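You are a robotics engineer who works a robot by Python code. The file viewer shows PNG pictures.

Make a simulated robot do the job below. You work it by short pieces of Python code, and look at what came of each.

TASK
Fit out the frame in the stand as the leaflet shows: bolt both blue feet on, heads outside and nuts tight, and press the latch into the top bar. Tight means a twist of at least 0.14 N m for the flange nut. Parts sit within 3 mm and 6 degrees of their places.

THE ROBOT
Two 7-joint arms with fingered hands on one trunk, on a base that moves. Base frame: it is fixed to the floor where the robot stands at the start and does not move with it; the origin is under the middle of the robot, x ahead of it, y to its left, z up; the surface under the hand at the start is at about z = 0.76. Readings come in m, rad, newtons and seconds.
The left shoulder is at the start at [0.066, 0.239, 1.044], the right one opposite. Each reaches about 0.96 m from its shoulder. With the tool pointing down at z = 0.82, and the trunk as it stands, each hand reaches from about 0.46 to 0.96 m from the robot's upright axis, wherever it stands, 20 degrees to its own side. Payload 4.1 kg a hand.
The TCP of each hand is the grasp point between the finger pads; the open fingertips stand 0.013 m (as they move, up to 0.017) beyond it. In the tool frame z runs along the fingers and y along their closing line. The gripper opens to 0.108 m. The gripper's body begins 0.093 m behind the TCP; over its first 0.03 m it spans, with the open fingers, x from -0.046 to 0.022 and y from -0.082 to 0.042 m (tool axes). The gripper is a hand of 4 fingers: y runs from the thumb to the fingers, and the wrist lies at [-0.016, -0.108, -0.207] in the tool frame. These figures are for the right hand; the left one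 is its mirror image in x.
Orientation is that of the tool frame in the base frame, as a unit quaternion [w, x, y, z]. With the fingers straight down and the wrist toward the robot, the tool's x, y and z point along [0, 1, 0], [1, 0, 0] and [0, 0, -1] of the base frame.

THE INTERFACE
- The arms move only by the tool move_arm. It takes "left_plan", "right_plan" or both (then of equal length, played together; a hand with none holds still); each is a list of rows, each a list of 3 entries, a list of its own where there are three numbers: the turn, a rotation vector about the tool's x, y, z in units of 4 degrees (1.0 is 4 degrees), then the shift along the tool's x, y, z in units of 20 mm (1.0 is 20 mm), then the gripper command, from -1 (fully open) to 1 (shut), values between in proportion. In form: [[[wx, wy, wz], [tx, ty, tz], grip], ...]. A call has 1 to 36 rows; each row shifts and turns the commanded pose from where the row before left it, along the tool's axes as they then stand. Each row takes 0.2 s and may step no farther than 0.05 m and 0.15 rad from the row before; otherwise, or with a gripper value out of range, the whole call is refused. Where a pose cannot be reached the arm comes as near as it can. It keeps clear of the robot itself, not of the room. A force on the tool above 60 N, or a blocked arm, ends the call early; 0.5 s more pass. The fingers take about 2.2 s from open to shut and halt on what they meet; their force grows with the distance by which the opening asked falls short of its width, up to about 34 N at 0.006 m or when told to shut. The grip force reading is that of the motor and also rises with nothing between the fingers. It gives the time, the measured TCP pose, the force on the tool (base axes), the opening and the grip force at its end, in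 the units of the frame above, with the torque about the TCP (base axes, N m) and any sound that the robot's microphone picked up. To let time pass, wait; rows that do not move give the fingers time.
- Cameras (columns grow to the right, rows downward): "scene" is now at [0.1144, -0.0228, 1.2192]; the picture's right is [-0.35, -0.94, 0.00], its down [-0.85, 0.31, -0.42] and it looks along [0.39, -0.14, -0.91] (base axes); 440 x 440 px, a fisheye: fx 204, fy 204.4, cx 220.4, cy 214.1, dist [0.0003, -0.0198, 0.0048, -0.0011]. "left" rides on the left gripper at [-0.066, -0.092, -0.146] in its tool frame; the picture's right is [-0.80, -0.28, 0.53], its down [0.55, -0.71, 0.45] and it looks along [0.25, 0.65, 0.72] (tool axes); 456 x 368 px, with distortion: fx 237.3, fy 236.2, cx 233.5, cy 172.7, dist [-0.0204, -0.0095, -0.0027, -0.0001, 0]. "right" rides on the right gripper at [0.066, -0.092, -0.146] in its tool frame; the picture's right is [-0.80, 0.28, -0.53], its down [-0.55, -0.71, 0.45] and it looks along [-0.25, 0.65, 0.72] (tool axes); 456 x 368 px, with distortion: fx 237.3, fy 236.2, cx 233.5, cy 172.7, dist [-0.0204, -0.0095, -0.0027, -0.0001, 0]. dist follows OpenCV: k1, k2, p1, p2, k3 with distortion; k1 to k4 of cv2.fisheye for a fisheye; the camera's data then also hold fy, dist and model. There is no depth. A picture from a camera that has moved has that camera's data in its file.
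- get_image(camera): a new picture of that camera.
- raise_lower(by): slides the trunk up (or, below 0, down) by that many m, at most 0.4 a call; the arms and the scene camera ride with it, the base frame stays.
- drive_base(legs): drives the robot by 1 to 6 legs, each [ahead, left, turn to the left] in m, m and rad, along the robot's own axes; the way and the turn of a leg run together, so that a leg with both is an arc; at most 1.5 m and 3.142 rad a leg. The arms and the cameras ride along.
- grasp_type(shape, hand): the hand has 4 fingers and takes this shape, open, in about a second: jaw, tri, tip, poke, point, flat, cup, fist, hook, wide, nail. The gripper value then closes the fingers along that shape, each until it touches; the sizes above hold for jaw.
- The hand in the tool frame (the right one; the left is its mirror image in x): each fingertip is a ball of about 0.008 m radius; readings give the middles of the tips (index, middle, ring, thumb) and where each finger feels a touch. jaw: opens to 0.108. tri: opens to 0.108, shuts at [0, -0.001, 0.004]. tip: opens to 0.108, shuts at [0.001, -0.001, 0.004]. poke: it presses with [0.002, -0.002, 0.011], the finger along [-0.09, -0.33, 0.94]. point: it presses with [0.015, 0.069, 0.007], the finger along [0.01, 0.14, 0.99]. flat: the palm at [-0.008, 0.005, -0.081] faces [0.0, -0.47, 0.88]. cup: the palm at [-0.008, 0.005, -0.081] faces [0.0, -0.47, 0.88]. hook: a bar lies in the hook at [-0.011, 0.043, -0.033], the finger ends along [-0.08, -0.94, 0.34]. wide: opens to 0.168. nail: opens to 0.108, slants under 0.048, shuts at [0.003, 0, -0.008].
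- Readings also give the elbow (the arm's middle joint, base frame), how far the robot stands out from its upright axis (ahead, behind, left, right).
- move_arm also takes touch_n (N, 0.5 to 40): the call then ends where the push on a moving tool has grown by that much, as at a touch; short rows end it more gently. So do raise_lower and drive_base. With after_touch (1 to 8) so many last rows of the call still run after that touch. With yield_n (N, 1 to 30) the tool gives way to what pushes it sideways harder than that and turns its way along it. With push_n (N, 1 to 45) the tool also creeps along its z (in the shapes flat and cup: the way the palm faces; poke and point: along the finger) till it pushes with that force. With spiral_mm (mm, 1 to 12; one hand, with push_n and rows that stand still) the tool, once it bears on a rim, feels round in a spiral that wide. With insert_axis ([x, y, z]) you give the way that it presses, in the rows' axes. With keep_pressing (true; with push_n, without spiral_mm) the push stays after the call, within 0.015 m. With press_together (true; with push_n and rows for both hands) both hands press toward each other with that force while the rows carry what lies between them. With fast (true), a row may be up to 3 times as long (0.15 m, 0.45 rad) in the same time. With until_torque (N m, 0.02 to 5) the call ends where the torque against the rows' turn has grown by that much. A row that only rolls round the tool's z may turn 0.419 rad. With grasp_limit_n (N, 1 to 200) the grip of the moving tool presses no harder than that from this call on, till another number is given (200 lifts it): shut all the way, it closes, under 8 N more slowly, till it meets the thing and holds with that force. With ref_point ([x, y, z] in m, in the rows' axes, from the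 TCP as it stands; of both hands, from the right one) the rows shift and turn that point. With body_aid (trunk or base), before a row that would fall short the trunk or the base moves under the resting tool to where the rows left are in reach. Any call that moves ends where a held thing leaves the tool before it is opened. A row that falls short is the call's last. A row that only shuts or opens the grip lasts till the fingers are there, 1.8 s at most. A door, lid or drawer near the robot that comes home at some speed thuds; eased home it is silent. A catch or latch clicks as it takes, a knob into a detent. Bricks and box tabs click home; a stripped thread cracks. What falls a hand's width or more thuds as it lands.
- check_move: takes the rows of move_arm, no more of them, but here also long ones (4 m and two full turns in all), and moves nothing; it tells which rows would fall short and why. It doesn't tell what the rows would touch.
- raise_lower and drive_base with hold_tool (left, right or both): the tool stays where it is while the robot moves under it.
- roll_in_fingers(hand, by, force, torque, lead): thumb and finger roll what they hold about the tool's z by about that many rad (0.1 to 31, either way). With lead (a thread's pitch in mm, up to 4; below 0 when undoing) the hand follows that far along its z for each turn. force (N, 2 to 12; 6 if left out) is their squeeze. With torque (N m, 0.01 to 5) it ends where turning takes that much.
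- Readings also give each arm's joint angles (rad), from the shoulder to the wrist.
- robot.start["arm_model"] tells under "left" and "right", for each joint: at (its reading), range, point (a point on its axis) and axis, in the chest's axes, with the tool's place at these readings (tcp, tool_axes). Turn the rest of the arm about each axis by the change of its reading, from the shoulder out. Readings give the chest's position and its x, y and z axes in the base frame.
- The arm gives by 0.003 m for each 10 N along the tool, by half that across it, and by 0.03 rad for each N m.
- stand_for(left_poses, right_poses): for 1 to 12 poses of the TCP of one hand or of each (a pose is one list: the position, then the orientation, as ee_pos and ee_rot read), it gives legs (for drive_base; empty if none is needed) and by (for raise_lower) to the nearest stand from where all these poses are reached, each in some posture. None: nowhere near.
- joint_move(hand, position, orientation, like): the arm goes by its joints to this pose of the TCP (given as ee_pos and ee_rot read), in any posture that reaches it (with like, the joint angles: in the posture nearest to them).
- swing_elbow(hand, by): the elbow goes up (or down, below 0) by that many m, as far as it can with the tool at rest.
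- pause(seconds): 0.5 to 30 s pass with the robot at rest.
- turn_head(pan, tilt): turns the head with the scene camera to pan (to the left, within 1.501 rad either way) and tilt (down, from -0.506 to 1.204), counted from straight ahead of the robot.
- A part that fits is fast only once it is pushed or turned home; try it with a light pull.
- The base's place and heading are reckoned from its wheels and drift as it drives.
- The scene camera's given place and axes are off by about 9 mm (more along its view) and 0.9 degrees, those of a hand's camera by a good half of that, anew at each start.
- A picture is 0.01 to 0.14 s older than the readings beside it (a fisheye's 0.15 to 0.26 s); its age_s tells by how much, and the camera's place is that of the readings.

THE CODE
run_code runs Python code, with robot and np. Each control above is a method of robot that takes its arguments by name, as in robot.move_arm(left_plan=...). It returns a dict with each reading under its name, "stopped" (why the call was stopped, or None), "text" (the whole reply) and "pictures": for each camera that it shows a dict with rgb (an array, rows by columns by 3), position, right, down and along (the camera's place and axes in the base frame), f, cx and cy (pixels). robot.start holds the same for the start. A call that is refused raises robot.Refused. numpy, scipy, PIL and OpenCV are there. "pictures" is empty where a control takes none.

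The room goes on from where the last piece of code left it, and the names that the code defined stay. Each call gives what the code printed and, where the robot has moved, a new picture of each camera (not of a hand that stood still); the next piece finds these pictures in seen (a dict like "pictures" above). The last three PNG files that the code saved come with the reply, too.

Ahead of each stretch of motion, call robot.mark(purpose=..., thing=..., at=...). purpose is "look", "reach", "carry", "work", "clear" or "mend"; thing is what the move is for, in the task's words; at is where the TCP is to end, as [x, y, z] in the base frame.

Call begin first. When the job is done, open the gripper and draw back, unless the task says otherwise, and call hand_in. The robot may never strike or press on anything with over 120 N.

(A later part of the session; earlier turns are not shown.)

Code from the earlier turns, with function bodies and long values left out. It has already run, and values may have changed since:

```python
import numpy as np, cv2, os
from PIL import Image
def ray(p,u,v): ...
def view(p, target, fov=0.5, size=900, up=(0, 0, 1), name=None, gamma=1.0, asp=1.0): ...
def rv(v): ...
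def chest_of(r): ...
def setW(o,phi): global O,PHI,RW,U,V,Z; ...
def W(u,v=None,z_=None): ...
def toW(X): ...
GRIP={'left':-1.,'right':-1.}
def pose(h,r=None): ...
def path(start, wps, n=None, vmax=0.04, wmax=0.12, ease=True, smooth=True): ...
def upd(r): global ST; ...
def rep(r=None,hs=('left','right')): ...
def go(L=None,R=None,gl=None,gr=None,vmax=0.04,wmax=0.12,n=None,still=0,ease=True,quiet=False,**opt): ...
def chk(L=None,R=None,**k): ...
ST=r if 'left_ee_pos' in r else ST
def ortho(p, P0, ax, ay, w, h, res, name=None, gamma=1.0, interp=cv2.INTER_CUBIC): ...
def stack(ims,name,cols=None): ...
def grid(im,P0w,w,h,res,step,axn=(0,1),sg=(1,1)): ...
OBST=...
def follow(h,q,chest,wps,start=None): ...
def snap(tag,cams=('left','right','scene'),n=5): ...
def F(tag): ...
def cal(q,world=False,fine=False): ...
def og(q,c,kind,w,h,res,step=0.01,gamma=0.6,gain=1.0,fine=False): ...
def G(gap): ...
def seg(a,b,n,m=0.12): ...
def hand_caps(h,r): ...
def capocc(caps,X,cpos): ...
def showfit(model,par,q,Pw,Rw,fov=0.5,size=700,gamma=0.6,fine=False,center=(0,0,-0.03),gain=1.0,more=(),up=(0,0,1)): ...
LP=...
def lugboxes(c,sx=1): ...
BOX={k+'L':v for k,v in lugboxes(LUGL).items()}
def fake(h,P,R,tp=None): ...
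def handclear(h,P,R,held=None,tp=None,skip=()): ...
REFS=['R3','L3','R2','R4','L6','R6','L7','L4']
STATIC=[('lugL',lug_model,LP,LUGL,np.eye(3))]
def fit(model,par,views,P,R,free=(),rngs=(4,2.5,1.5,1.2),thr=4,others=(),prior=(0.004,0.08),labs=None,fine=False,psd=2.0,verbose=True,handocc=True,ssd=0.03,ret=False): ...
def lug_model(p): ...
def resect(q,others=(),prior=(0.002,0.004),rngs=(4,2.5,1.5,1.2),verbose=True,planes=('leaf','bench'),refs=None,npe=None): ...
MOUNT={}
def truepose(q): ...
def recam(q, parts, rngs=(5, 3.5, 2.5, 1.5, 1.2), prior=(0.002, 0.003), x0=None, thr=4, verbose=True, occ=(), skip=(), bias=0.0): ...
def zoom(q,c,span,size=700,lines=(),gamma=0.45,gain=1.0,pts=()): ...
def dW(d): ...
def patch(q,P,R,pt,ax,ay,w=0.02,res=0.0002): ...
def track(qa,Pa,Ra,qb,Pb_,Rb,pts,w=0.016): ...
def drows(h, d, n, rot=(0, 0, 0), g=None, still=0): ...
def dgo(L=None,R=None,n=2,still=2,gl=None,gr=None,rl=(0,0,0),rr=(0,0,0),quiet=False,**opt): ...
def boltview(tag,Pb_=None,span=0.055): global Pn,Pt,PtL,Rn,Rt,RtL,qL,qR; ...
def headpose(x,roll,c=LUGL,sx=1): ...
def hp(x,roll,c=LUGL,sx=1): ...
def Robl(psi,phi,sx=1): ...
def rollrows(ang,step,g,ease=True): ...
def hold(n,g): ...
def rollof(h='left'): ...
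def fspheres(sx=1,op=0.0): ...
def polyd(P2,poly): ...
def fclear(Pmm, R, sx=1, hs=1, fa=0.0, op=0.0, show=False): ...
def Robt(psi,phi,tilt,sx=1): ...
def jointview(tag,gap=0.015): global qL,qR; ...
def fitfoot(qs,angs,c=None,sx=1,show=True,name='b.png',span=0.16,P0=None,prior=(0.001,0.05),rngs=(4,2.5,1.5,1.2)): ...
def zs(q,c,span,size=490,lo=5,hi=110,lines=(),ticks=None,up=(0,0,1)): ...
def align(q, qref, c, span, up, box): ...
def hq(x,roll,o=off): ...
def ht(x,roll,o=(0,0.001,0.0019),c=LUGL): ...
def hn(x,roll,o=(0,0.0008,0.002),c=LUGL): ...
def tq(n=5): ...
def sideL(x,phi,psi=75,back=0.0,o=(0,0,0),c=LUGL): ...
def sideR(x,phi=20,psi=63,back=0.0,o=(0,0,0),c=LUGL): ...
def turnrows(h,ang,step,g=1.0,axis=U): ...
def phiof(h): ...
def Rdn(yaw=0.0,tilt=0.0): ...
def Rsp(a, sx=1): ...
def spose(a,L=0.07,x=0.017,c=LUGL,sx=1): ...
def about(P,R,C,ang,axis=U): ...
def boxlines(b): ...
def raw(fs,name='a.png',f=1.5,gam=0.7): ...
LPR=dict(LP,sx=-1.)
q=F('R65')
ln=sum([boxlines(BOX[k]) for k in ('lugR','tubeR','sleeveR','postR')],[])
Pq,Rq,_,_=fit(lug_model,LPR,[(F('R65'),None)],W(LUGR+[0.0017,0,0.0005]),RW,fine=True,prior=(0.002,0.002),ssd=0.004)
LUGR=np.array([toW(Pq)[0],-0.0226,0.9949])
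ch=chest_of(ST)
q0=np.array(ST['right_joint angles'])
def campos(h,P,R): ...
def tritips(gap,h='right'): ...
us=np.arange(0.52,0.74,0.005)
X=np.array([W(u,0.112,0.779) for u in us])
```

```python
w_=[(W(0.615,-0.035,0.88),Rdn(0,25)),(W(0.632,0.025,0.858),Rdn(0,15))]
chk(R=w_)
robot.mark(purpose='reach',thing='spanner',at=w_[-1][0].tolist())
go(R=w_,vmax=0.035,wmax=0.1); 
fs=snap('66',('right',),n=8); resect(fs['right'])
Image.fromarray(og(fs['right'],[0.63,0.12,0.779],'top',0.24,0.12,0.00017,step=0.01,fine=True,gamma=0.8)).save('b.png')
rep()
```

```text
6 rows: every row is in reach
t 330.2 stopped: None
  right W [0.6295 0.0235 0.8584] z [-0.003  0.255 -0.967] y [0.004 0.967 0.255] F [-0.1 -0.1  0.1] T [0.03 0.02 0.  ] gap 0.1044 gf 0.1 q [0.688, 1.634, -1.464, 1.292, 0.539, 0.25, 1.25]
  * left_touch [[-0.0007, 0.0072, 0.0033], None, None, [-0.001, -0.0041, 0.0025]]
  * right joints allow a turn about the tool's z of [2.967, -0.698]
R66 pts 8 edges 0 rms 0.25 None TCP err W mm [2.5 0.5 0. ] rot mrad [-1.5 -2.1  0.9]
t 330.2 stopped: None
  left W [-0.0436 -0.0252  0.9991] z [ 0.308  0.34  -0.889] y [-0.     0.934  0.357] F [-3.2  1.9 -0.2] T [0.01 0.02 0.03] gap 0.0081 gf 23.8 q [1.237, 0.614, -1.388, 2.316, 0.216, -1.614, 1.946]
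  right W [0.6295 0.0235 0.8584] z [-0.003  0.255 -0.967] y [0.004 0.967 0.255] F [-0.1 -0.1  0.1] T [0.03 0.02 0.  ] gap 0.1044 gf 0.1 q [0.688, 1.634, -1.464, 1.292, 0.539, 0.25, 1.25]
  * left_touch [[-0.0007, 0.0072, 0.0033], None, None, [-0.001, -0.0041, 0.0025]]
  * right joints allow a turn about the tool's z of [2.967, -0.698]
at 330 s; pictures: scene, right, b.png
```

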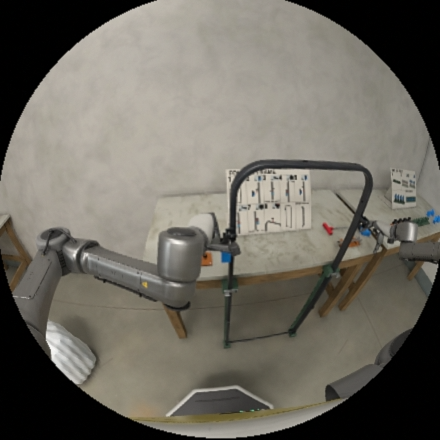

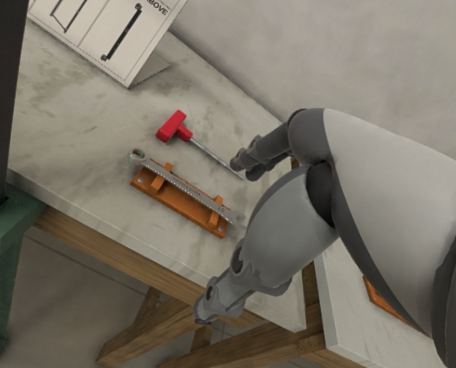

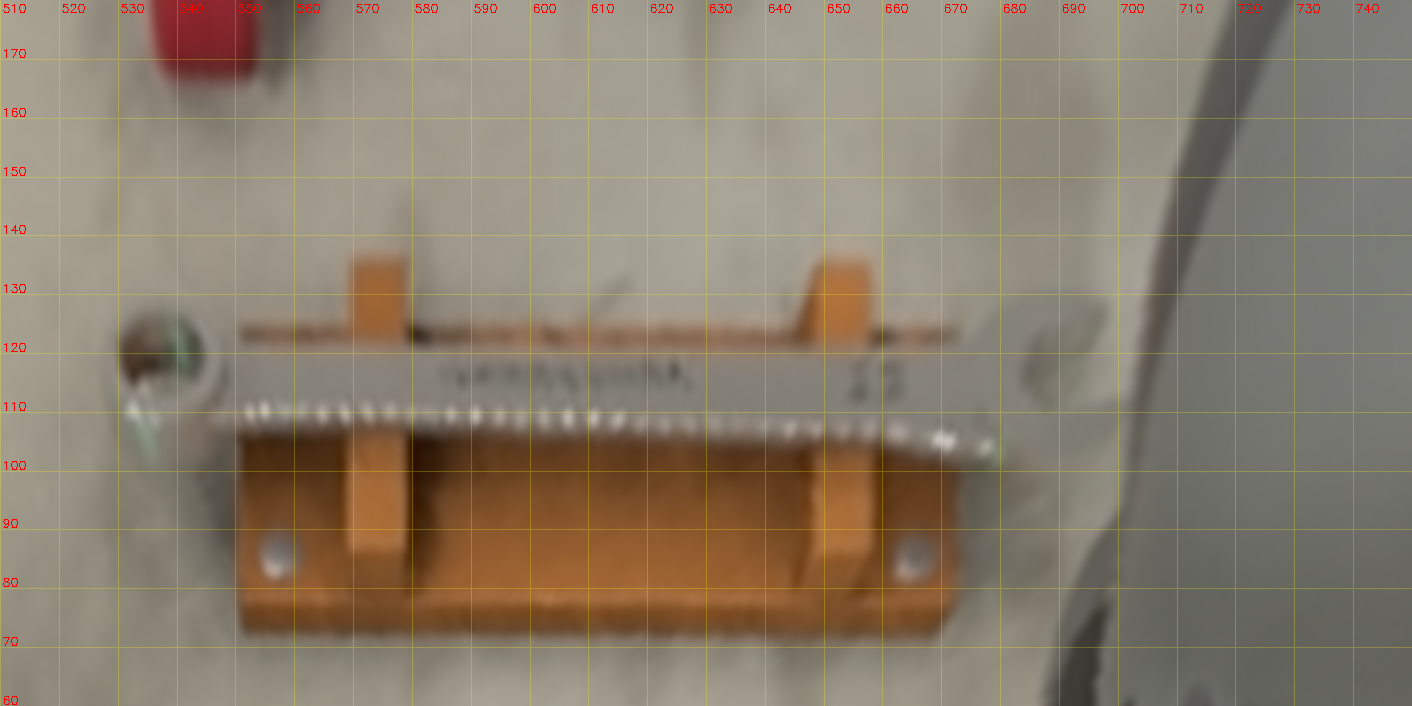

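```python
print(REFS)
q5,q6=F('R65'),F('R66')
q6.pop('_pts',None); resect(q6,refs=list(REFS)+['R65'])
def boxedges(lo,hi,n=8,lab='crease',skipbottom=False):
    c=[np.array([x,y,z_]) for x in (lo[0],hi[0]) for y in (lo[1],hi[1]) for z_ in (lo[2],hi[2])]; E=[]
    for i in range(8):
        for j in range(i):
            if bin(i^j).count('1')==1:
                if skipbottom and not(i&1) and not(j&1): continue
                E.append((*seg(c[i],c[j],max(2,int(np.linalg.norm(c[i]-c[j])/n))),lab))
    return E
def boxsol(lo,hi): return ([(lo[1],lo[2]),(hi[1],lo[2]),(hi[1],hi[2]),(lo[1],hi[2])],lo[0],hi[0],None)
def pack(E,sol): return np.vstack([e[0] for e in E])/1000,np.vstack([e[1] for e in E]),np.concatenate([[e[2]]*len(e[0]) for e in E]),sol
def sstand_model(p):
    B=[((-p['a'],-p['b'],0),(p['a'],p['b'],p['h']))]+[((s*p['r']-p['w'],-p['rb'],p['h']),(s*p['r']+p['w'],p['rb'],p['H'])) for s in(-1,1)]
    E=boxedges(*B[0],n=4)+boxedges(*B[1],n=2.5,skipbottom=True)+boxedges(*B[2],n=2.5,skipbottom=True)
    return pack(E,[boxsol(*b) for b in B]+[boxsol((-90,-9,p['H']),(100,8,p['H']+5))])
SSP=dict(a=63.,b=25.,h=6.,r=40.,w=5.,rb=25.,H=16.)
Ps_,Rs_,SSP2,_=fit(sstand_model,SSP,[(q5,None),(q6,None)],W(0.615,0.116,0.7585),RW,free=tuple(SSP),fine=True,prior=(0.003,0.01),ssd=0.002,psd=3.)
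print(toW(Ps_))
stack([showfit(sstand_model,SSP2,q,Ps_,Rs_,fov=f_,fine=True,center=(0,0,0.01),gamma=0.8) for q,f_ in((q5,0.4),(q6,0.55))],'a.png')
```

```text
['R3', 'L3', 'R2', 'R4', 'L6', 'R6', 'L7', 'L4']
R66 pts 16 edges 0 rms 0.31 None TCP err W mm [ 2.7 -0.2 -0. ] rot mrad [-0.7 -0.8  0.7]
Traceback (most recent call last):
  File "code173", line 19, in <module>
    Ps_,Rs_,SSP2,_=fit(sstand_model,SSP,[(q5,None),(q6,None)],W(0.615,0.116,0.7585),RW,free=tuple(SSP),fine=True,prior=(0.003,0.01),ssd=0.002,psd=3.)
                   ~~~^^^^^^^^^^^^^^^^^^^^^^^^^^^^^^^^^^^^^^^^^^^^^^^^^^^^^^^^^^^^^^^^^^^^^^^^^^^^^^^^^^^^^^^^^^^^^^^^^^^^^^^^^^^^^^^^^^^^^^^^^^^^^^^
  File "code42", line 39, in fit
    s_=least_squares(res,x,x_scale=np.r_[[1e-3]*3,[0.02]*3,np.ones(nf),np.full(nv,0.01)],max_nfev=20); x=s_.x
  File "code42", line 36, in res
    o.append(np.sum((np.atleast_2d(proj(c,(cen+(X[ii]-cen)*(1+x[6+nf+k]))@Rw.T+Pw))-m)*nrm,1)*w/0.3)
                                                ~^^^^
IndexError: index 300 is out of bounds for axis 0 with size 300
at 330 s; pictures: none, as the robot has not moved
```

```python
def boxedges(lo,hi,ns,lab='crease',skipbottom=False):
    c=[np.array([x,y,z_]) for x in (lo[0],hi[0]) for y in (lo[1],hi[1]) for z_ in (lo[2],hi[2])]; E=[]
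    for i in range(8):
        for j in range(i):
            if bin(i^j).count('1')==1:
                if skipbottom and not(i&1) and not(j&1): continue
                E.append((*seg(c[i],c[j],ns[{4:0,2:1,1:2}[i^j]]),lab))
    return E
def sstand_model(p):
    B=[((-p['a'],-p['b'],0),(p['a'],p['b'],p['h']))]+[((s*p['r']-p['w'],-p['rb'],p['h']),(s*p['r']+p['w'],p['rb'],p['H'])) for s in(-1,1)]
    E=boxedges(*B[0],(30,14,2))+boxedges(*B[1],(5,16,3),skipbottom=True)+boxedges(*B[2],(5,16,3),skipbottom=True)
    return pack(E,[boxsol(*b) for b in B]+[boxsol((-90,-9,p['H']),(100,8,p['H']+5))])
Ps_,Rs_,SSP2,_=fit(sstand_model,SSP,[(q5,None),(q6,None)],W(0.615,0.116,0.7585),RW,free=tuple(SSP),fine=True,prior=(0.003,0.01),ssd=0.002,psd=3.)
print(toW(Ps_))
stack([showfit(sstand_model,SSP2,q,Ps_,Rs_,fov=f_,fine=True,center=(0,0,0.01),gamma=0.8) for q,f_ in((q5,0.4),(q6,0.55))],'a.png')
```

```text
n [143, 170] rms px 0.17 moved mm [-0.5 -2.2  0.8] deg [ 0.4 -0.1 -0.5] sd [0.06 0.21 0.2 ] [0.33 0.13 0.14] scale [ 0.001 -0.001] {'a': (65.28, 0.14), 'b': (25.13, 0.18), 'h': (6.52, 0.12), 'r': (40.21, 0.09), 'w': (4.99, 0.06), 'rb': (24.94, 0.22), 'H': (16.84, 0.14)}
[0.6145 0.1138 0.7593]
at 330 s; pictures: a.png
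```

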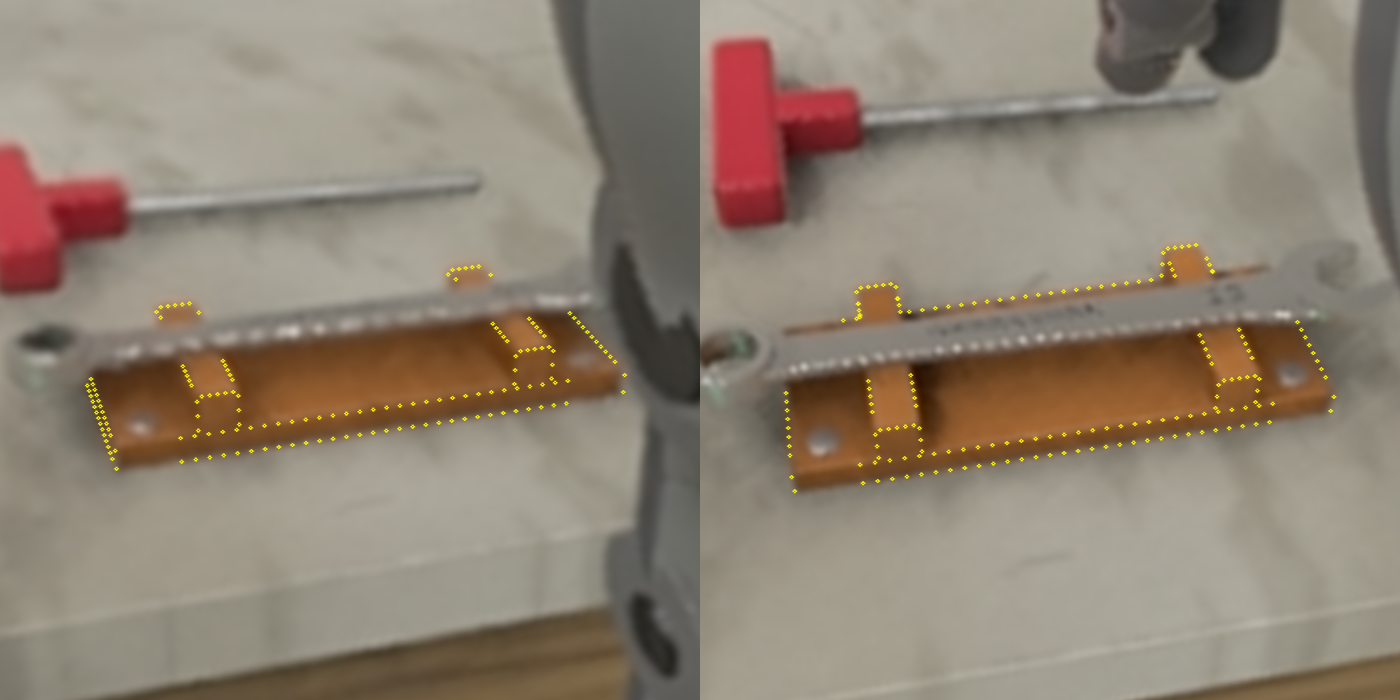

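```python
SSP=dict(a=65.,b=25.,h=6.3,r=40.,w=5.,rb=25.,H=16.5); SST=toW(Ps_).copy(); RSS=RW.T@Rs_
def ogs(q,c,kind,w,h,res,step=0.005,lo=None,hi=None,fine=True):
    c=np.array(c,float); ax,ay,axn,sg={'top':(U,V,(0,1),(1,1)),'front':(U,Z,(0,2),(1,1)),'left':(-V,Z,(1,2),(-1,1)),'right':(V,Z,(1,2),(1,1))}[kind]
    im=ortho(cal(q,fine=fine),W(c),ax,ay,w,h,res,interp=cv2.INTER_LANCZOS4)
    lo=np.percentile(im,3,axis=(0,1)) if lo is None else lo; hi=np.percentile(im,97,axis=(0,1)) if hi is None else hi
    return grid(255*np.clip((im-lo)/(hi-lo),0,1),c,w,h,res,step,axn,sg)
a=ogs(q6,[0.68,0.115,0.7805],'top',0.07,0.05,0.0001,lo=np.array([85,80,70]),hi=np.array([160,155,140]))
b=ogs(q6,[0.555,0.115,0.7805],'top',0.07,0.05,0.0001,lo=np.array([40,40,30]),hi=np.array([180,175,160]))
c_=ogs(q5,[0.555,0.114,0.778],'front',0.07,0.04,0.0001,lo=np.array([40,40,30]),hi=np.array([200,200,190]))
d_=ogs(q6,[0.555,0.114,0.778],'front',0.07,0.04,0.0001,lo=np.array([40,40,30]),hi=np.array([200,200,190]))
stack([b,a,c_,d_],'a.png',2)
```

```text
at 330 s; pictures: a.png
```

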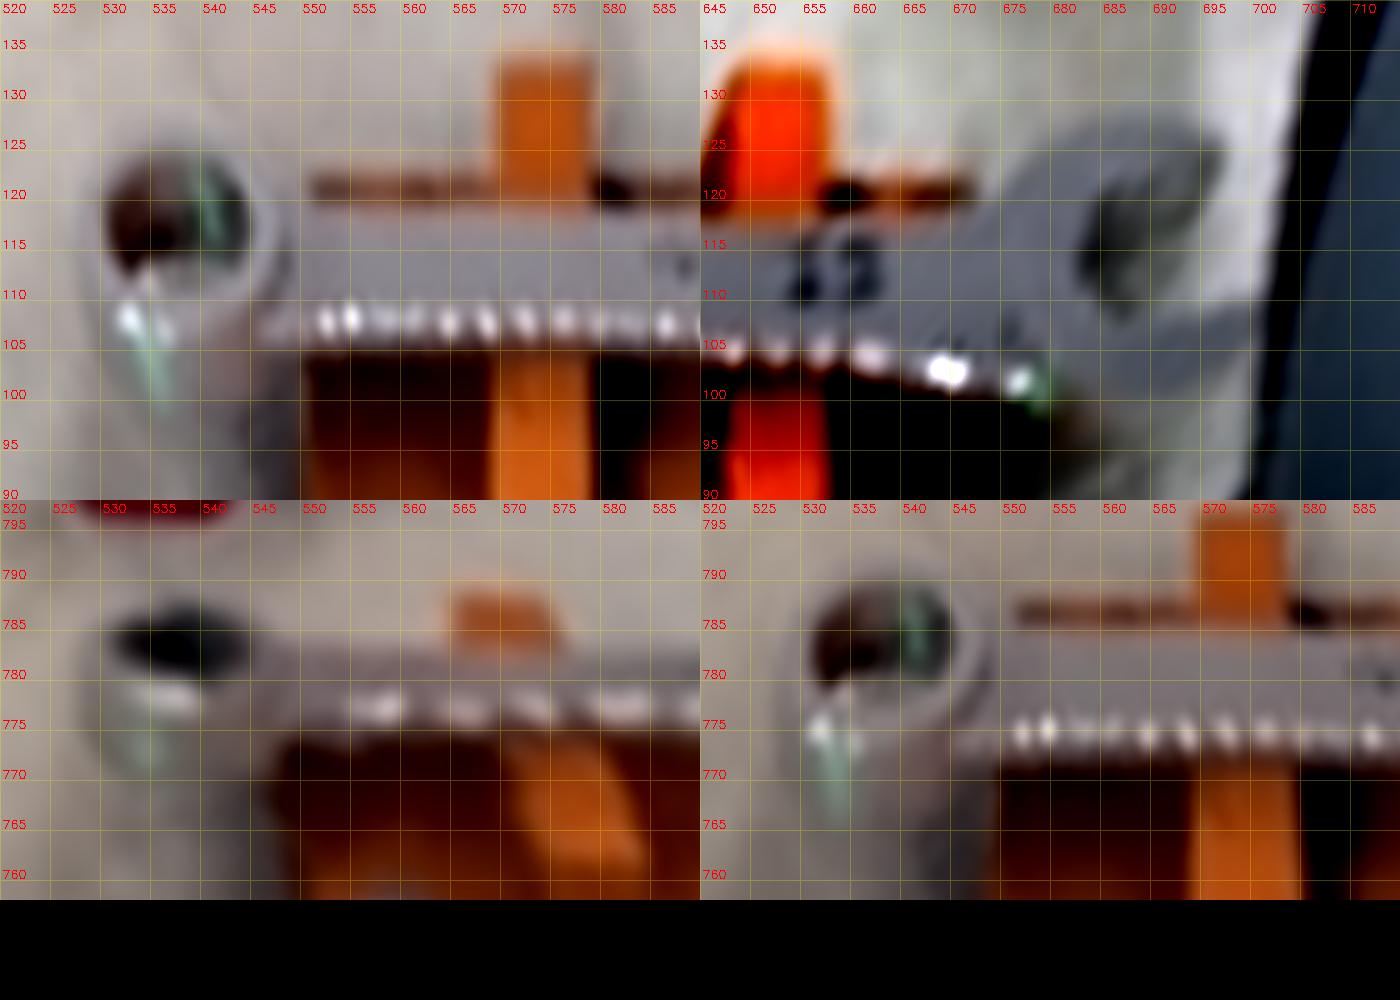

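```python
Rg=Rdn(-1.4,0)
w_=[(W(0.626,0.085,0.835),Rdn(-1,6)),(W(0.6135,0.113,0.803),Rg)]
print([handclear('right',*x,tp=tritips(0.05),skip=('bench','sstand')) for x in path(pose('right'),w_,6)])
chk(R=w_)
robot.mark(purpose='reach',thing='spanner',at=W(0.615,0.113,0.781).tolist())
go(R=w_,gr=G(0.034),vmax=0.025,wmax=0.08,still=2)
fs=snap('67',('right',),n=8); q7=fs['right']
sspart=[(sstand_model,SSP,W(SST),RW@RSS)]
recam(q7,sspart,x0=q6['e'])
Image.fromarray(showfit(sstand_model,SSP,q7,W(SST),RW@RSS,fov=0.7,size=900,fine=True,center=(0,0,0.01),gamma=0.8)).save('a.png')
print(ST['right_fingertips'])
```

```text
[(0.0657, 'cam-lugR'), (0.0507, 'cam-lugR'), (0.038, 'cam-lugR'), (0.032, 'cam-lugR'), (0.0304, 'cam-lugR'), (0.0334, 'cam-lugR')]
5 rows: every row is in reach
t 333.1 stopped: None
  right W [0.6146 0.1115 0.8   ] z [ 0.002 -0.002 -1.   ] y [ 0.027  1.    -0.002] F [-0.5 -0.4  0.6] T [-0.01  0.    0.04] gap 0.033 gf 0.0 q [1.098, 1.187, -2.225, 0.581, 0.312, 0.595, 1.895]
  * left_mean force [-3.37, 1.72, 0.43]
  * left_touch [[-0.0012, 0.0077, 0.0045], None, None, [-0.0014, -0.0051, 0.0027]]
  * right_mean force [0.14, -0.04, 0.12]
  * right joints allow a turn about the tool's z of [0.524, 0.0]
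n 106 rms 0.17 TCP err W mm [ 3.2  0.6 -0.6] rot mrad [0.3 1.1 0.3]
[[0.0088, 0.0243, 0.0046], [-0.0091, 0.0241, 0.004], [-0.027, -0.0072, -0.0585], [-0.0023, -0.0251, 0.0023]]
at 333 s; pictures: scene, right, a.png
```

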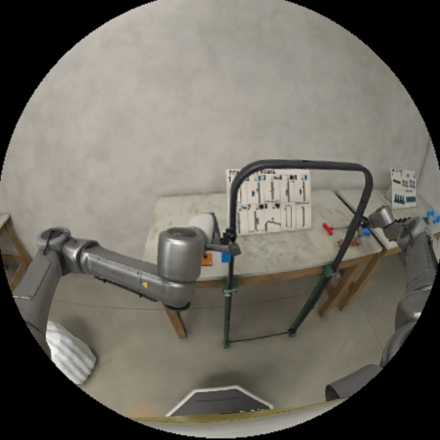

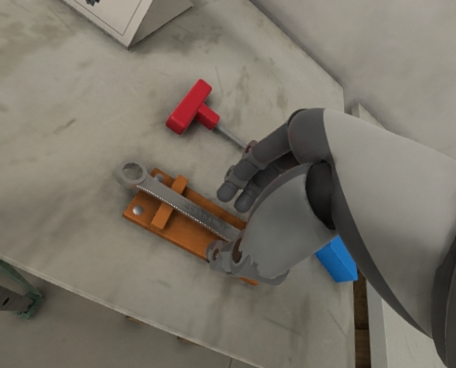

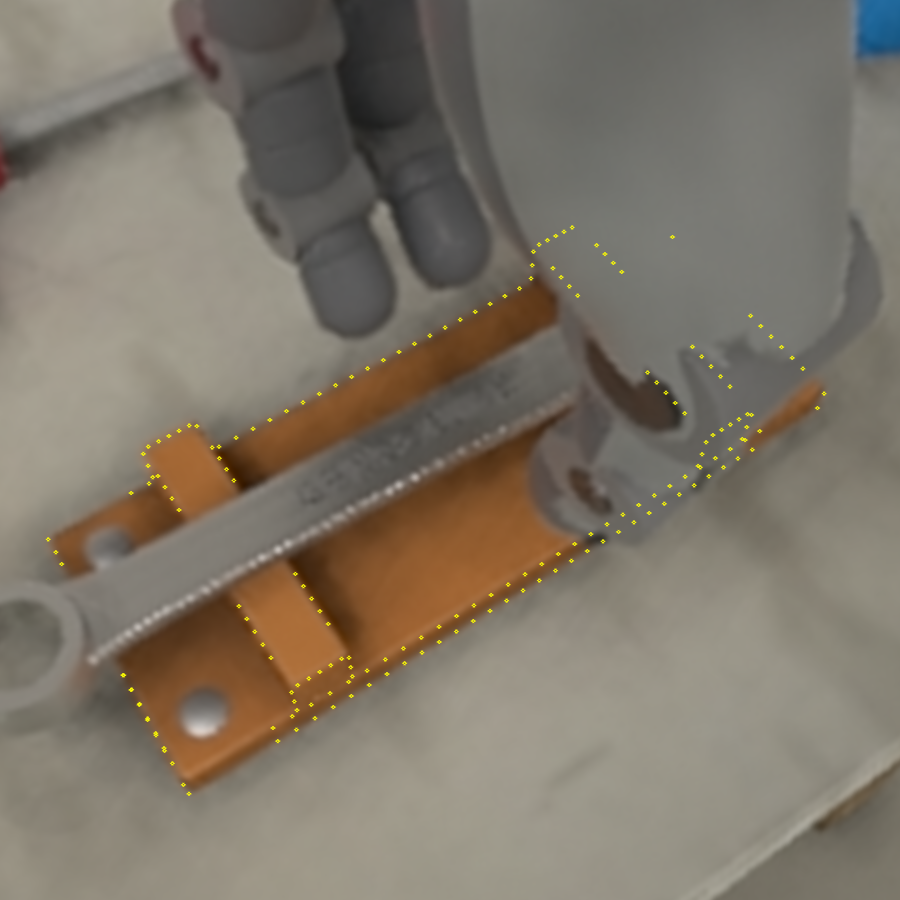

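```python
def span_model(p):
    # x: thickness, z: toward the open end, origin: nut centre in the open jaw
    L,w0,w1,t,ro,ri,tr,rh,th,ja,g=[p[k] for k in('L','w0','w1','t','ro','ri','tr','rh','th','ja','g')]; E=[]
    def ring(x,r_,cy,cz,a0,a1,n,lab):
        a=np.linspace(a0,a1,n); E.append((np.c_[np.full(n,x),cy+r_*np.sin(a),cz+r_*np.cos(a)],np.c_[np.zeros(n),np.cos(a),-np.sin(a)],lab))
    for x in(-t,t):
        for s in(-1,1): E.append((*seg([x,s*w0,-L+12],[x,s*w1,-26],36,0.02),'handle'))
    for x in(-tr,tr):
        ring(x,ro,0,-L,0.9,2*np.pi-0.9,18,'crease'); ring(x,ri,0,-L,0,2*np.pi*17/18,18,'crease')
    a=np.radians(ja); d=np.array([-np.sin(a),np.cos(a)]); e=np.array([np.cos(a),np.sin(a)]); hc=d*p['hc']
    for x in(-th,th):
        for s in(-1,1):
            A=-3.5*d+s*g*e; B=p['tip']*d+s*g*e; E.append((*seg([x,*A],[x,*B],7),'crease'))
            ring(x,rh,hc[0],hc[1],-a+s*0.8,-a+s*2.1,10,'head')
            E.append((*seg([x,*A],[x,*(-7.5*d)],3),'crease'))
    aa=np.linspace(0,2*np.pi,24,endpoint=False); out=[hc+rh*(np.cos(b)*d+np.sin(b)*e) for b in np.linspace(np.arcsin(g/rh)+0.05,2*np.pi-np.arcsin(g/rh)-0.05,20)]
    head=[tuple(x) for x in out+[p['tip']*d-g*e,-3.5*d-g*e,-7.5*d,-3.5*d+g*e,p['tip']*d+g*e]]
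    sol=[([(-w0,-L+ri+1),(w0,-L+ri+1),(w1,-10),(-w1,-10)],-t,t,None),([(ro*np.sin(b),-L+ro*np.cos(b)) for b in aa]+[(0,-L+ro),(0,-L+ri)]+[(ri*np.sin(b),-L+ri*np.cos(b)) for b in aa[::-1]]+[(0,-L+ri),(0,-L+ro)],-tr,tr,None),(head,-th,th,None)]
    return pack(E,sol)
SP=dict(L=152.,w0=5.6,w1=6.8,t=2.0,ro=10.2,ri=7.3,tr=4.5,rh=13.2,th=2.6,ja=15.,g=6.7,hc=-1.5,tip=9.5)
Rsl=RW@rv([0,0,np.radians(-1.3)])@np.c_[[0,0,1],[0,-1,0],[1,0,0]]
ss=(sstand_model(SSP)[3][:3],W(SST),RW@RSS)
Psp,Rspn,SP2,_=fit(span_model,SP,[(q5,None),(q6,None),(q7,None)],W(0.6895,0.1115,0.778),Rsl,free=('L','w0','w1','t','ro','ri','tr'),fine=True,prior=(0.002,0.01),ssd=0.002,psd=1.5,labs=('handle','crease'),others=[ss],rngs=(2.5,1.8,1.2))
print(toW(Psp))
stack([showfit(span_model,SP2,q6,Psp,Rspn,fov=0.15,fine=True,center=(0,0,-0.005),gamma=0.9,gain=1.5),showfit(span_model,SP2,q6,Psp,Rspn,fov=0.6,fine=True,center=(0,0,-0.075),gamma=0.8),showfit(span_model,SP2,q7,Psp,Rspn,fov=0.4,fine=True,center=(0,0,-0.12),gamma=0.8),showfit(span_model,SP2,q5,Psp,Rspn,fov=0.4,fine=True,center=(0,0,-0.08),gamma=0.8)],'a.png',2)
```

```text
n [131, 151, 94] rms px 0.23 moved mm [-1.   1.2  0.5] deg [ 0.7 -0.4 -0.7] sd [0.28 0.28 0.25] [0.13 0.13 0.47] scale [-0.001  0.001 -0.   ] {'L': (150.02, 0.31), 'w0': (5.48, 0.1), 'w1': (6.84, 0.17), 't': (0.9, 0.11), 'ro': (10.37, 0.09), 'ri': (7.06, 0.05), 'tr': (4.16, 0.09)}
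[0.6885 0.1127 0.7785]
at 333 s; pictures: a.png
```

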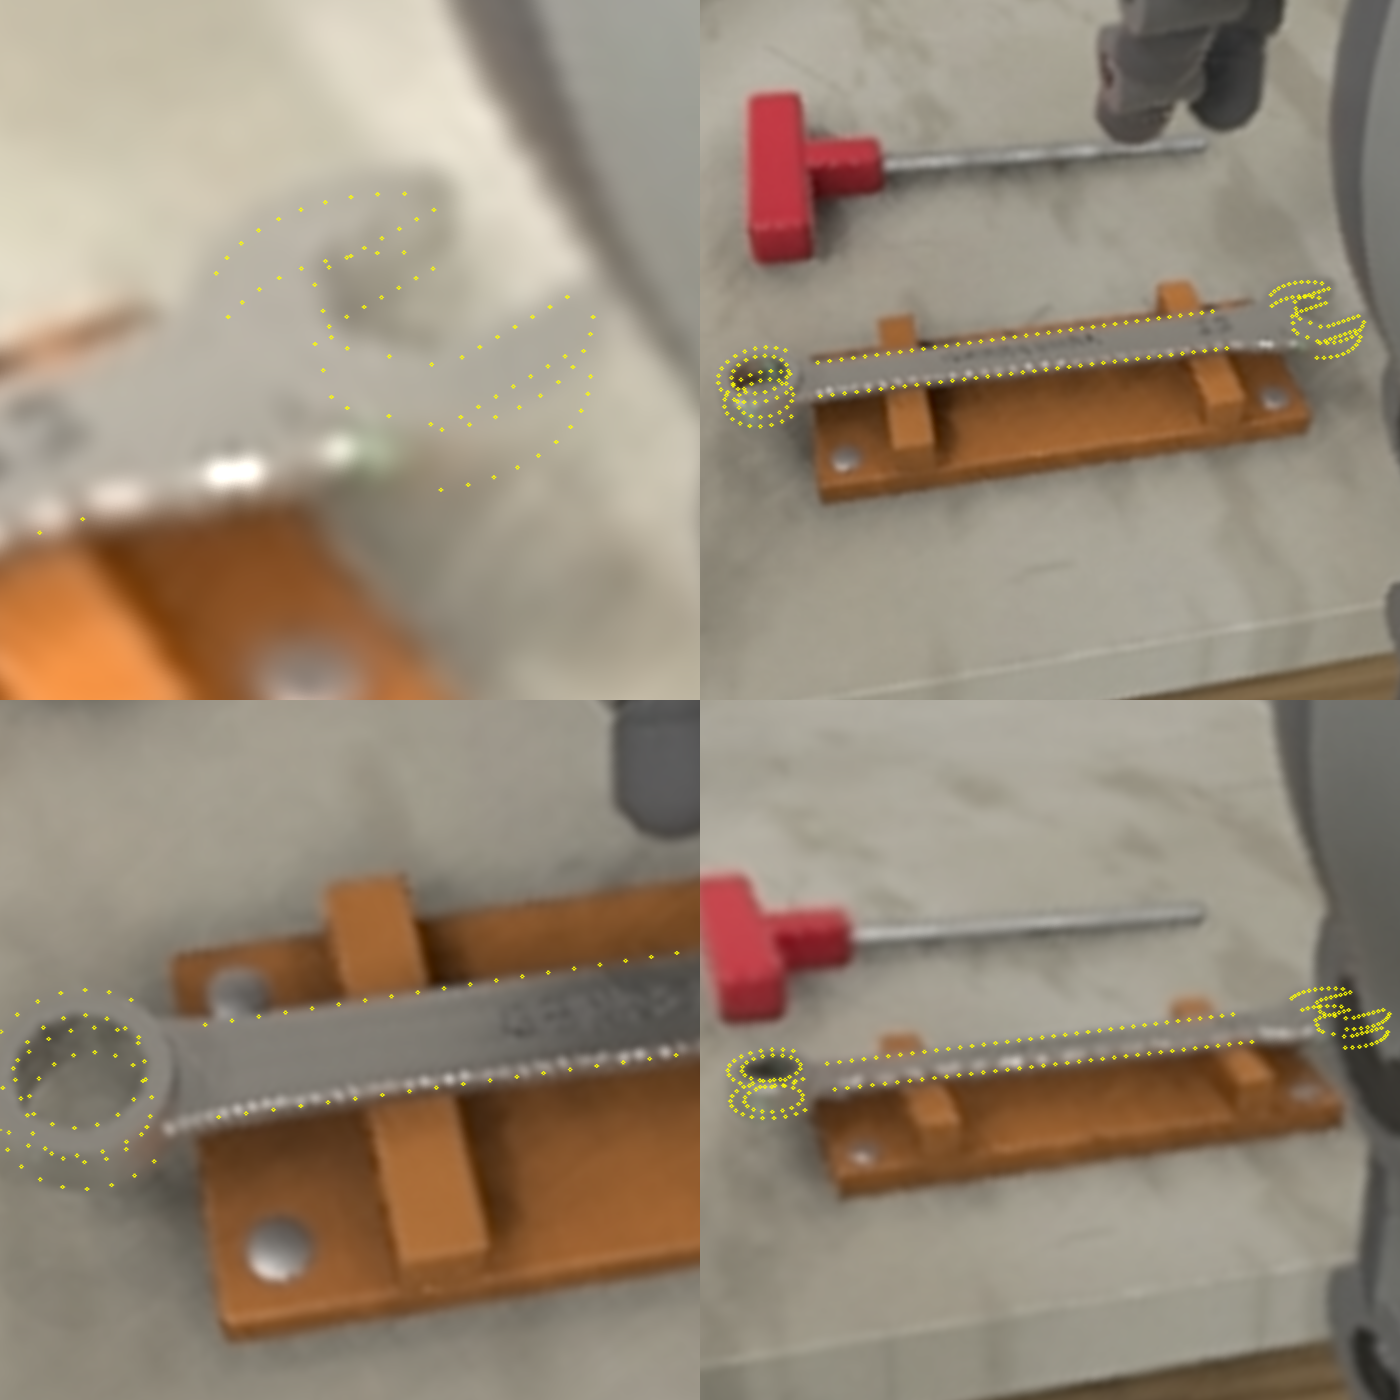

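```python
SP=dict(SP2); SP.update(t=1.2,hc=-1.0,rh=13.8,tip=10.)
SPAN0=(toW(Psp).copy(),RW.T@Rspn)
robot.mark(purpose='reach',thing='spanner',at=W(0.615,0.113,0.781).tolist())
dgo(R=[-0.002,0.0018,-0.0182],rr=(0,0,np.radians(0.8)),n=4,still=1,touch_n=4)
fs=snap('68',('right',),n=6); q8=fs['right']; recam(q8,sspart,x0=q7['e'],occ=[(span_model(SP)[3][:1],Psp,Rspn)])
Pt,Rt=truepose(q8); print('true',toW(Pt),'spanner origin in tool',Rt.T@(Psp-Pt),'mid',Rt.T@(Psp+Rspn@[0,0,-0.073]-Pt))
```

```text
t 334.6 stopped: None
  right W [0.6137 0.1139 0.7838] z [-0.    -0.004 -1.   ] y [ 0.013  1.    -0.004] F [-0.6  0.5 -0.7] T [ 0.03 -0.02 -0.01] gap 0.033 gf 0.0 q [1.049, 1.134, -2.222, 0.494, 0.351, 0.632, 1.881]
  * left_touch [[-0.0014, 0.0069, 0.0042], None, None, [-0.0015, -0.0053, 0.0034]]
  * right joints allow a turn about the tool's z of [0.524, 0.0]
n 89 rms 0.17 TCP err W mm [ 2.1  0.5 -0.4] rot mrad [-0.  -0.5 -5.1]
true [0.6157 0.1144 0.7834] spanner origin in tool [-0.0728 -0.0004  0.005 ] mid [ 0.0002 -0.0009  0.0045]
at 335 s; pictures: scene, right
```

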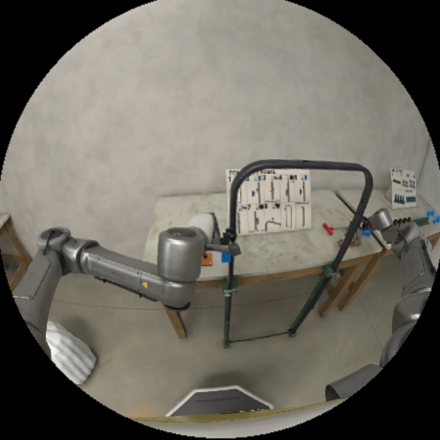

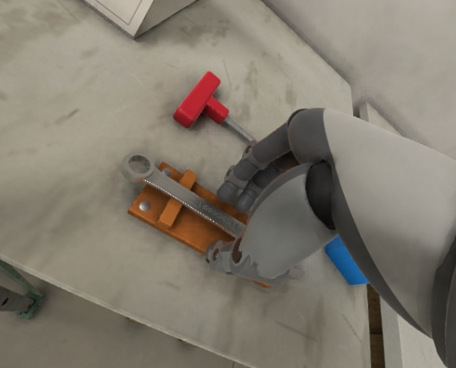

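```python
rows=drows('right',[0,-0.0003,-0.002],1)+hold(1,GRIP['right'])+hold(1,1.0)+hold(2,1.0)
r=upd(robot.move_arm(right_plan=rows,grasp_limit_n=28)); GRIP['right']=1.0; rep(hs=('right',)); print(ST['right_fingertips'])
fs=snap('69',('right',),n=6); q9=fs['right']; recam(q9,sspart,x0=q8['e'],occ=[(span_model(SP)[3][:1],Psp,Rspn)])
P2,R2_,_,_=fit(span_model,SP,[(q9,None)],Psp,Rspn,fine=True,prior=(0.001,0.01),ssd=0.002,labs=('handle','crease'),others=[ss],rngs=(2.5,1.8,1.2))
Pt,Rt=truepose(q9); print('true',toW(Pt),'spanner origin in tool',Rt.T@(P2-Pt),'mid',Rt.T@(P2+R2_@[0,0,-0.073]-Pt)); print((Rt.T@R2_).round(3))
Image.fromarray(showfit(span_model,SP,q9,P2,R2_,fov=0.9,size=1200,fine=True,center=(0,0,-0.075),gamma=0.8)).save('a.png')
```

```text
t 336.8 stopped: None
  right W [0.6126 0.1134 0.7812] z [-0.    -0.004 -1.   ] y [ 0.013  1.    -0.004] F [-0.4  0.3 -0.5] T [0.   0.01 0.01] gap 0.0024 gf 27.7 q [1.042, 1.131, -2.218, 0.492, 0.354, 0.628, 1.878]
  * left_mean force [-3.25, 1.72, 0.5]
  * left_touch [[-0.0008, 0.0071, 0.0037], None, None, [-0.0008, -0.0048, 0.0032]]
  * right_mean force [0.04, 0.29, 0.72]
  * right_touch [[0.0114, 0.0073, -0.0122], None, None, None]
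  * right joints allow a turn about the tool's z of [0.524, 0.0]
[[0.0079, 0.0046, 0.0044], [-0.0114, -0.0033, -0.0039], [-0.0265, -0.0078, -0.0647], [0.0031, 0.0011, -0.0006]]
n 121 rms 0.17 TCP err W mm [ 2.7  0.4 -1.3] rot mrad [-0.4  2.2 -4.4]
n [21] rms px 0.3 moved mm [ 0.  -1.   1.1] deg [-0.2 -0.4  0.1] sd [0.21 0.34 0.58] [0.3  0.45 0.56] scale [0.001] {}
true [0.6152 0.1139 0.7799] spanner origin in tool [-0.0733 -0.0009  0.0002] mid [-0.0003 -0.0011 -0.0006]
[[-0.01  -0.003 -1.   ]
 [ 0.006 -1.     0.003]
 [-1.    -0.006  0.01 ]]
at 337 s; pictures: scene, right, a.png
```

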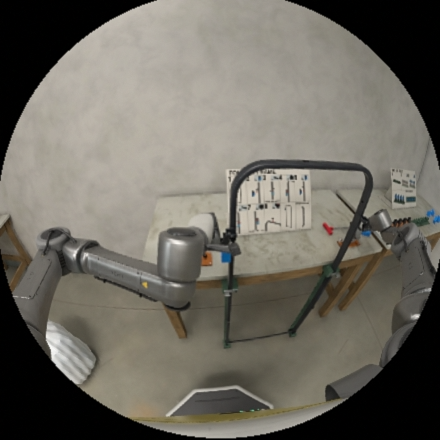

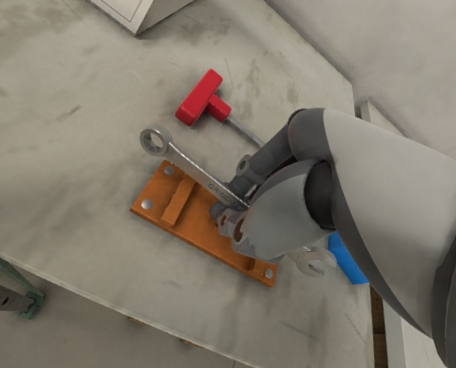

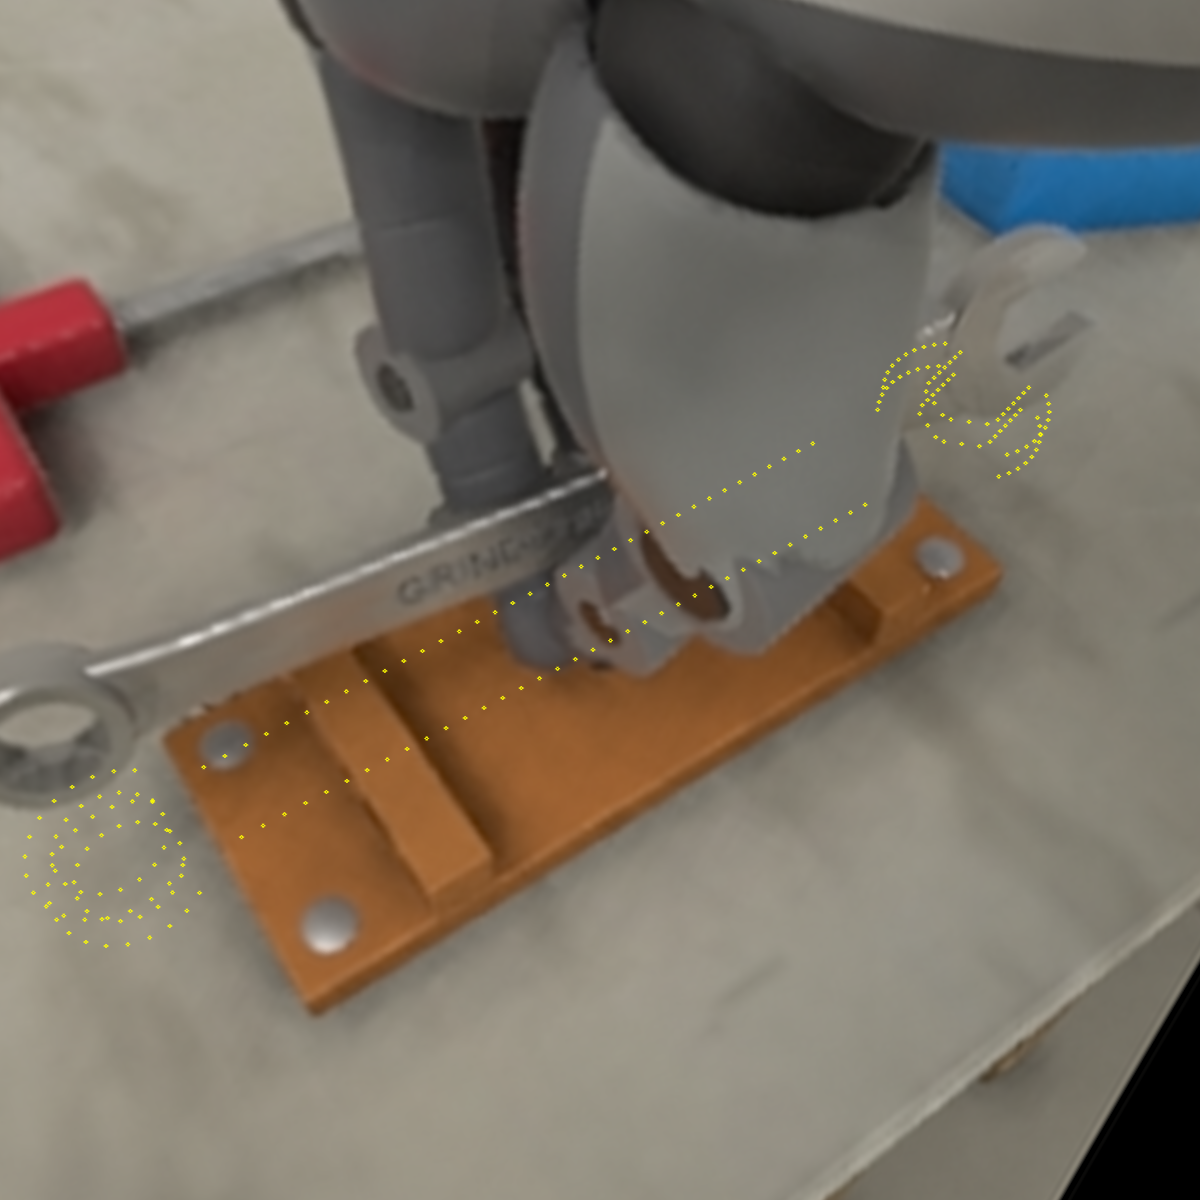

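```python
def span_model(p):
    L,w0,w1,t,ro,ri,tr,rh,th,ja,g=[p[k] for k in('L','w0','w1','t','ro','ri','tr','rh','th','ja','g')]; E=[]
    def ring(x,r_,cy,cz,a0,a1,n,lab):
        a=np.linspace(a0,a1,n); E.append((np.c_[np.full(n,x),cy+r_*np.sin(a),cz+r_*np.cos(a)],np.c_[np.zeros(n),np.cos(a),-np.sin(a)],lab))
    for x in(-t,t):
        for s in(-1,1): E.append((*seg([x,s*w0,-L+12],[x,s*w1,-26],36,0.02),'handle'))
    for x in(-tr,tr):
        ring(x,ro,0,-L,0.9,2*np.pi-0.9,18,'crease'); ring(x,ri,0,-L,0,2*np.pi*17/18,18,'crease')
    a=np.radians(ja); d=np.array([-np.sin(a),np.cos(a)]); e=np.array([np.cos(a),np.sin(a)]); hc=d*p['hc']
    for x in(-th,th):
        for s in(-1,1):
            A=-3.5*d+s*g*e; B=p['tip']*d+s*g*e; E.append((*seg([x,*A],[x,*B],7),'crease'))
            ring(x,rh,hc[0],hc[1],-a+s*0.8,-a+s*2.1,10,'crease')
            E.append((*seg([x,*A],[x,*(-7.5*d)],3),'crease'))
    sol=[([(-w0,-L+ri+1),(w0,-L+ri+1),(w1,-10),(-w1,-10)],-t,t,None)]
    aa=np.linspace(0,2*np.pi,13)
    for b0,b1 in zip(aa[:-1],aa[1:]): sol.append(([(r_*np.sin(b),-L+r_*np.cos(b)) for r_,b in((ri,b0-.1),(ro,b0-.1),(ro,b1+.1),(ri,b1+.1))],-tr,tr,None))
    pt=lambda b:tuple(hc+rh*(np.cos(b)*d+np.sin(b)*e))
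    for s in(-1,1):
        sol.append(([pt(s*b) for b in np.linspace(0.7,2.6,7)]+[tuple(p['tip']*d+s*g*e)],-th,th,None))
        sol.append(([tuple(-3*d+s*(g+.5)*e)]+[pt(s*b) for b in np.linspace(2.0,3.3,5)]+[tuple(-7.7*d-s*0.5*e)],-th,th,None))
    return pack(E,sol)
cq=cal(q9,fine=True); vw=view(cq,P2+R2_@[0,0,-0.075],0.9,1200)
dr=ray(vw,48,725); dj=ray(vw,1035,310)
for y_ in (0.0,0.003,0.006):
    out=[]
    for d_ in (dr,dj):
        t_=((Pt+Rt@[0,y_,0]-cq['position'])@Rt[:,1])/(d_@Rt[:,1]); out.append(Rt.T@(cq['position']+t_*d_-Pt))
    print(y_,out,np.linalg.norm(out[0]-out[1]))
Rh=np.c_[[0,-1,0],[0,0,1],[-1,0,0]]@rv([0,0,0.3]); print(np.linalg.det(Rh))
best=None
for rl_ in (-0.4,-0.2,0,0.2):
    P3,R3,_,ob=fit(span_model,SP,[(q9,None)],Pt+Rt@[-0.073,0.002,-0.016],Rt@np.c_[[0,-1,0],[0,0,1],[-1,0,0]]@rv([0,0,rl_]),fine=True,prior=(0.004,0.15),ssd=0.002,rngs=(6,4,2.5,1.8,1.2))
    n=float(np.sum(ob[0][3])); print(n,Rt.T@(P3-Pt),(Rt.T@R3).round(2).T.tolist())
    if best is None or n>best[0]: best=(n,P3,R3)
Image.fromarray(showfit(span_model,SP,q9,best[1],best[2],fov=1.05,size=1200,fine=True,center=(0,0,-0.085),gamma=0.8)).save('a.png')
```

```text
0.0 [array([ 0.075 , -0.    , -0.0308]), array([-0.0853, -0.    , -0.0144])] 0.16107322140493383
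0.003 [array([ 0.0754,  0.003 , -0.0269]), array([-0.09  ,  0.003 , -0.0101])] 0.16623118782704777
0.006 [array([ 0.0757,  0.006 , -0.0231]), array([-0.0948,  0.006 , -0.0058])] 0.17138915424916215
0.9999999999999997
n [52] rms px 0.27 moved mm [ 1.1 -0.3 -0.9] deg [-4.3 -5.2  0.2] sd [0.13 0.31 0.55] [0.24 0.35 0.67] scale [-0.] {}
44.76483405714689 [-0.0741  0.0017 -0.0151] [[-0.09, -0.92, -0.38], [0.07, -0.39, 0.92], [-0.99, 0.06, 0.1]]
n [52] rms px 0.27 moved mm [ 1.1 -0.3 -1. ] deg [ -4.8  -4.8 -11.2] sd [0.13 0.31 0.55] [0.28 0.33 0.69] scale [-0.] {}
44.28288980791152 [-0.0741  0.0017 -0.015 ] [[-0.09, -0.92, -0.38], [0.08, -0.39, 0.92], [-0.99, 0.06, 0.1]]
n [46] rms px 0.23 moved mm [-0.1 -1.8 -1.1] deg [-7.6 -4.8 -0.6] sd [0.21 0.38 0.65] [0.45 0.31 0.49] scale [0.] {}
35.95422506095342 [-0.0729  0.0002 -0.0149] [[-0.08, -1.0, -0.0], [0.13, -0.02, 0.99], [-0.99, 0.08, 0.13]]
n [63] rms px 0.31 moved mm [ 0.1 -5.   7.6] deg [3.1 2.9 2.5] sd [0.29 0.47 0.65] [0.61 0.27 0.46] scale [0.] {}
57.01483959457275 [-0.0732 -0.0031 -0.0236] [[0.05, -0.97, 0.24], [-0.06, 0.24, 0.97], [-1.0, -0.06, -0.04]]
at 337 s; pictures: a.png
```

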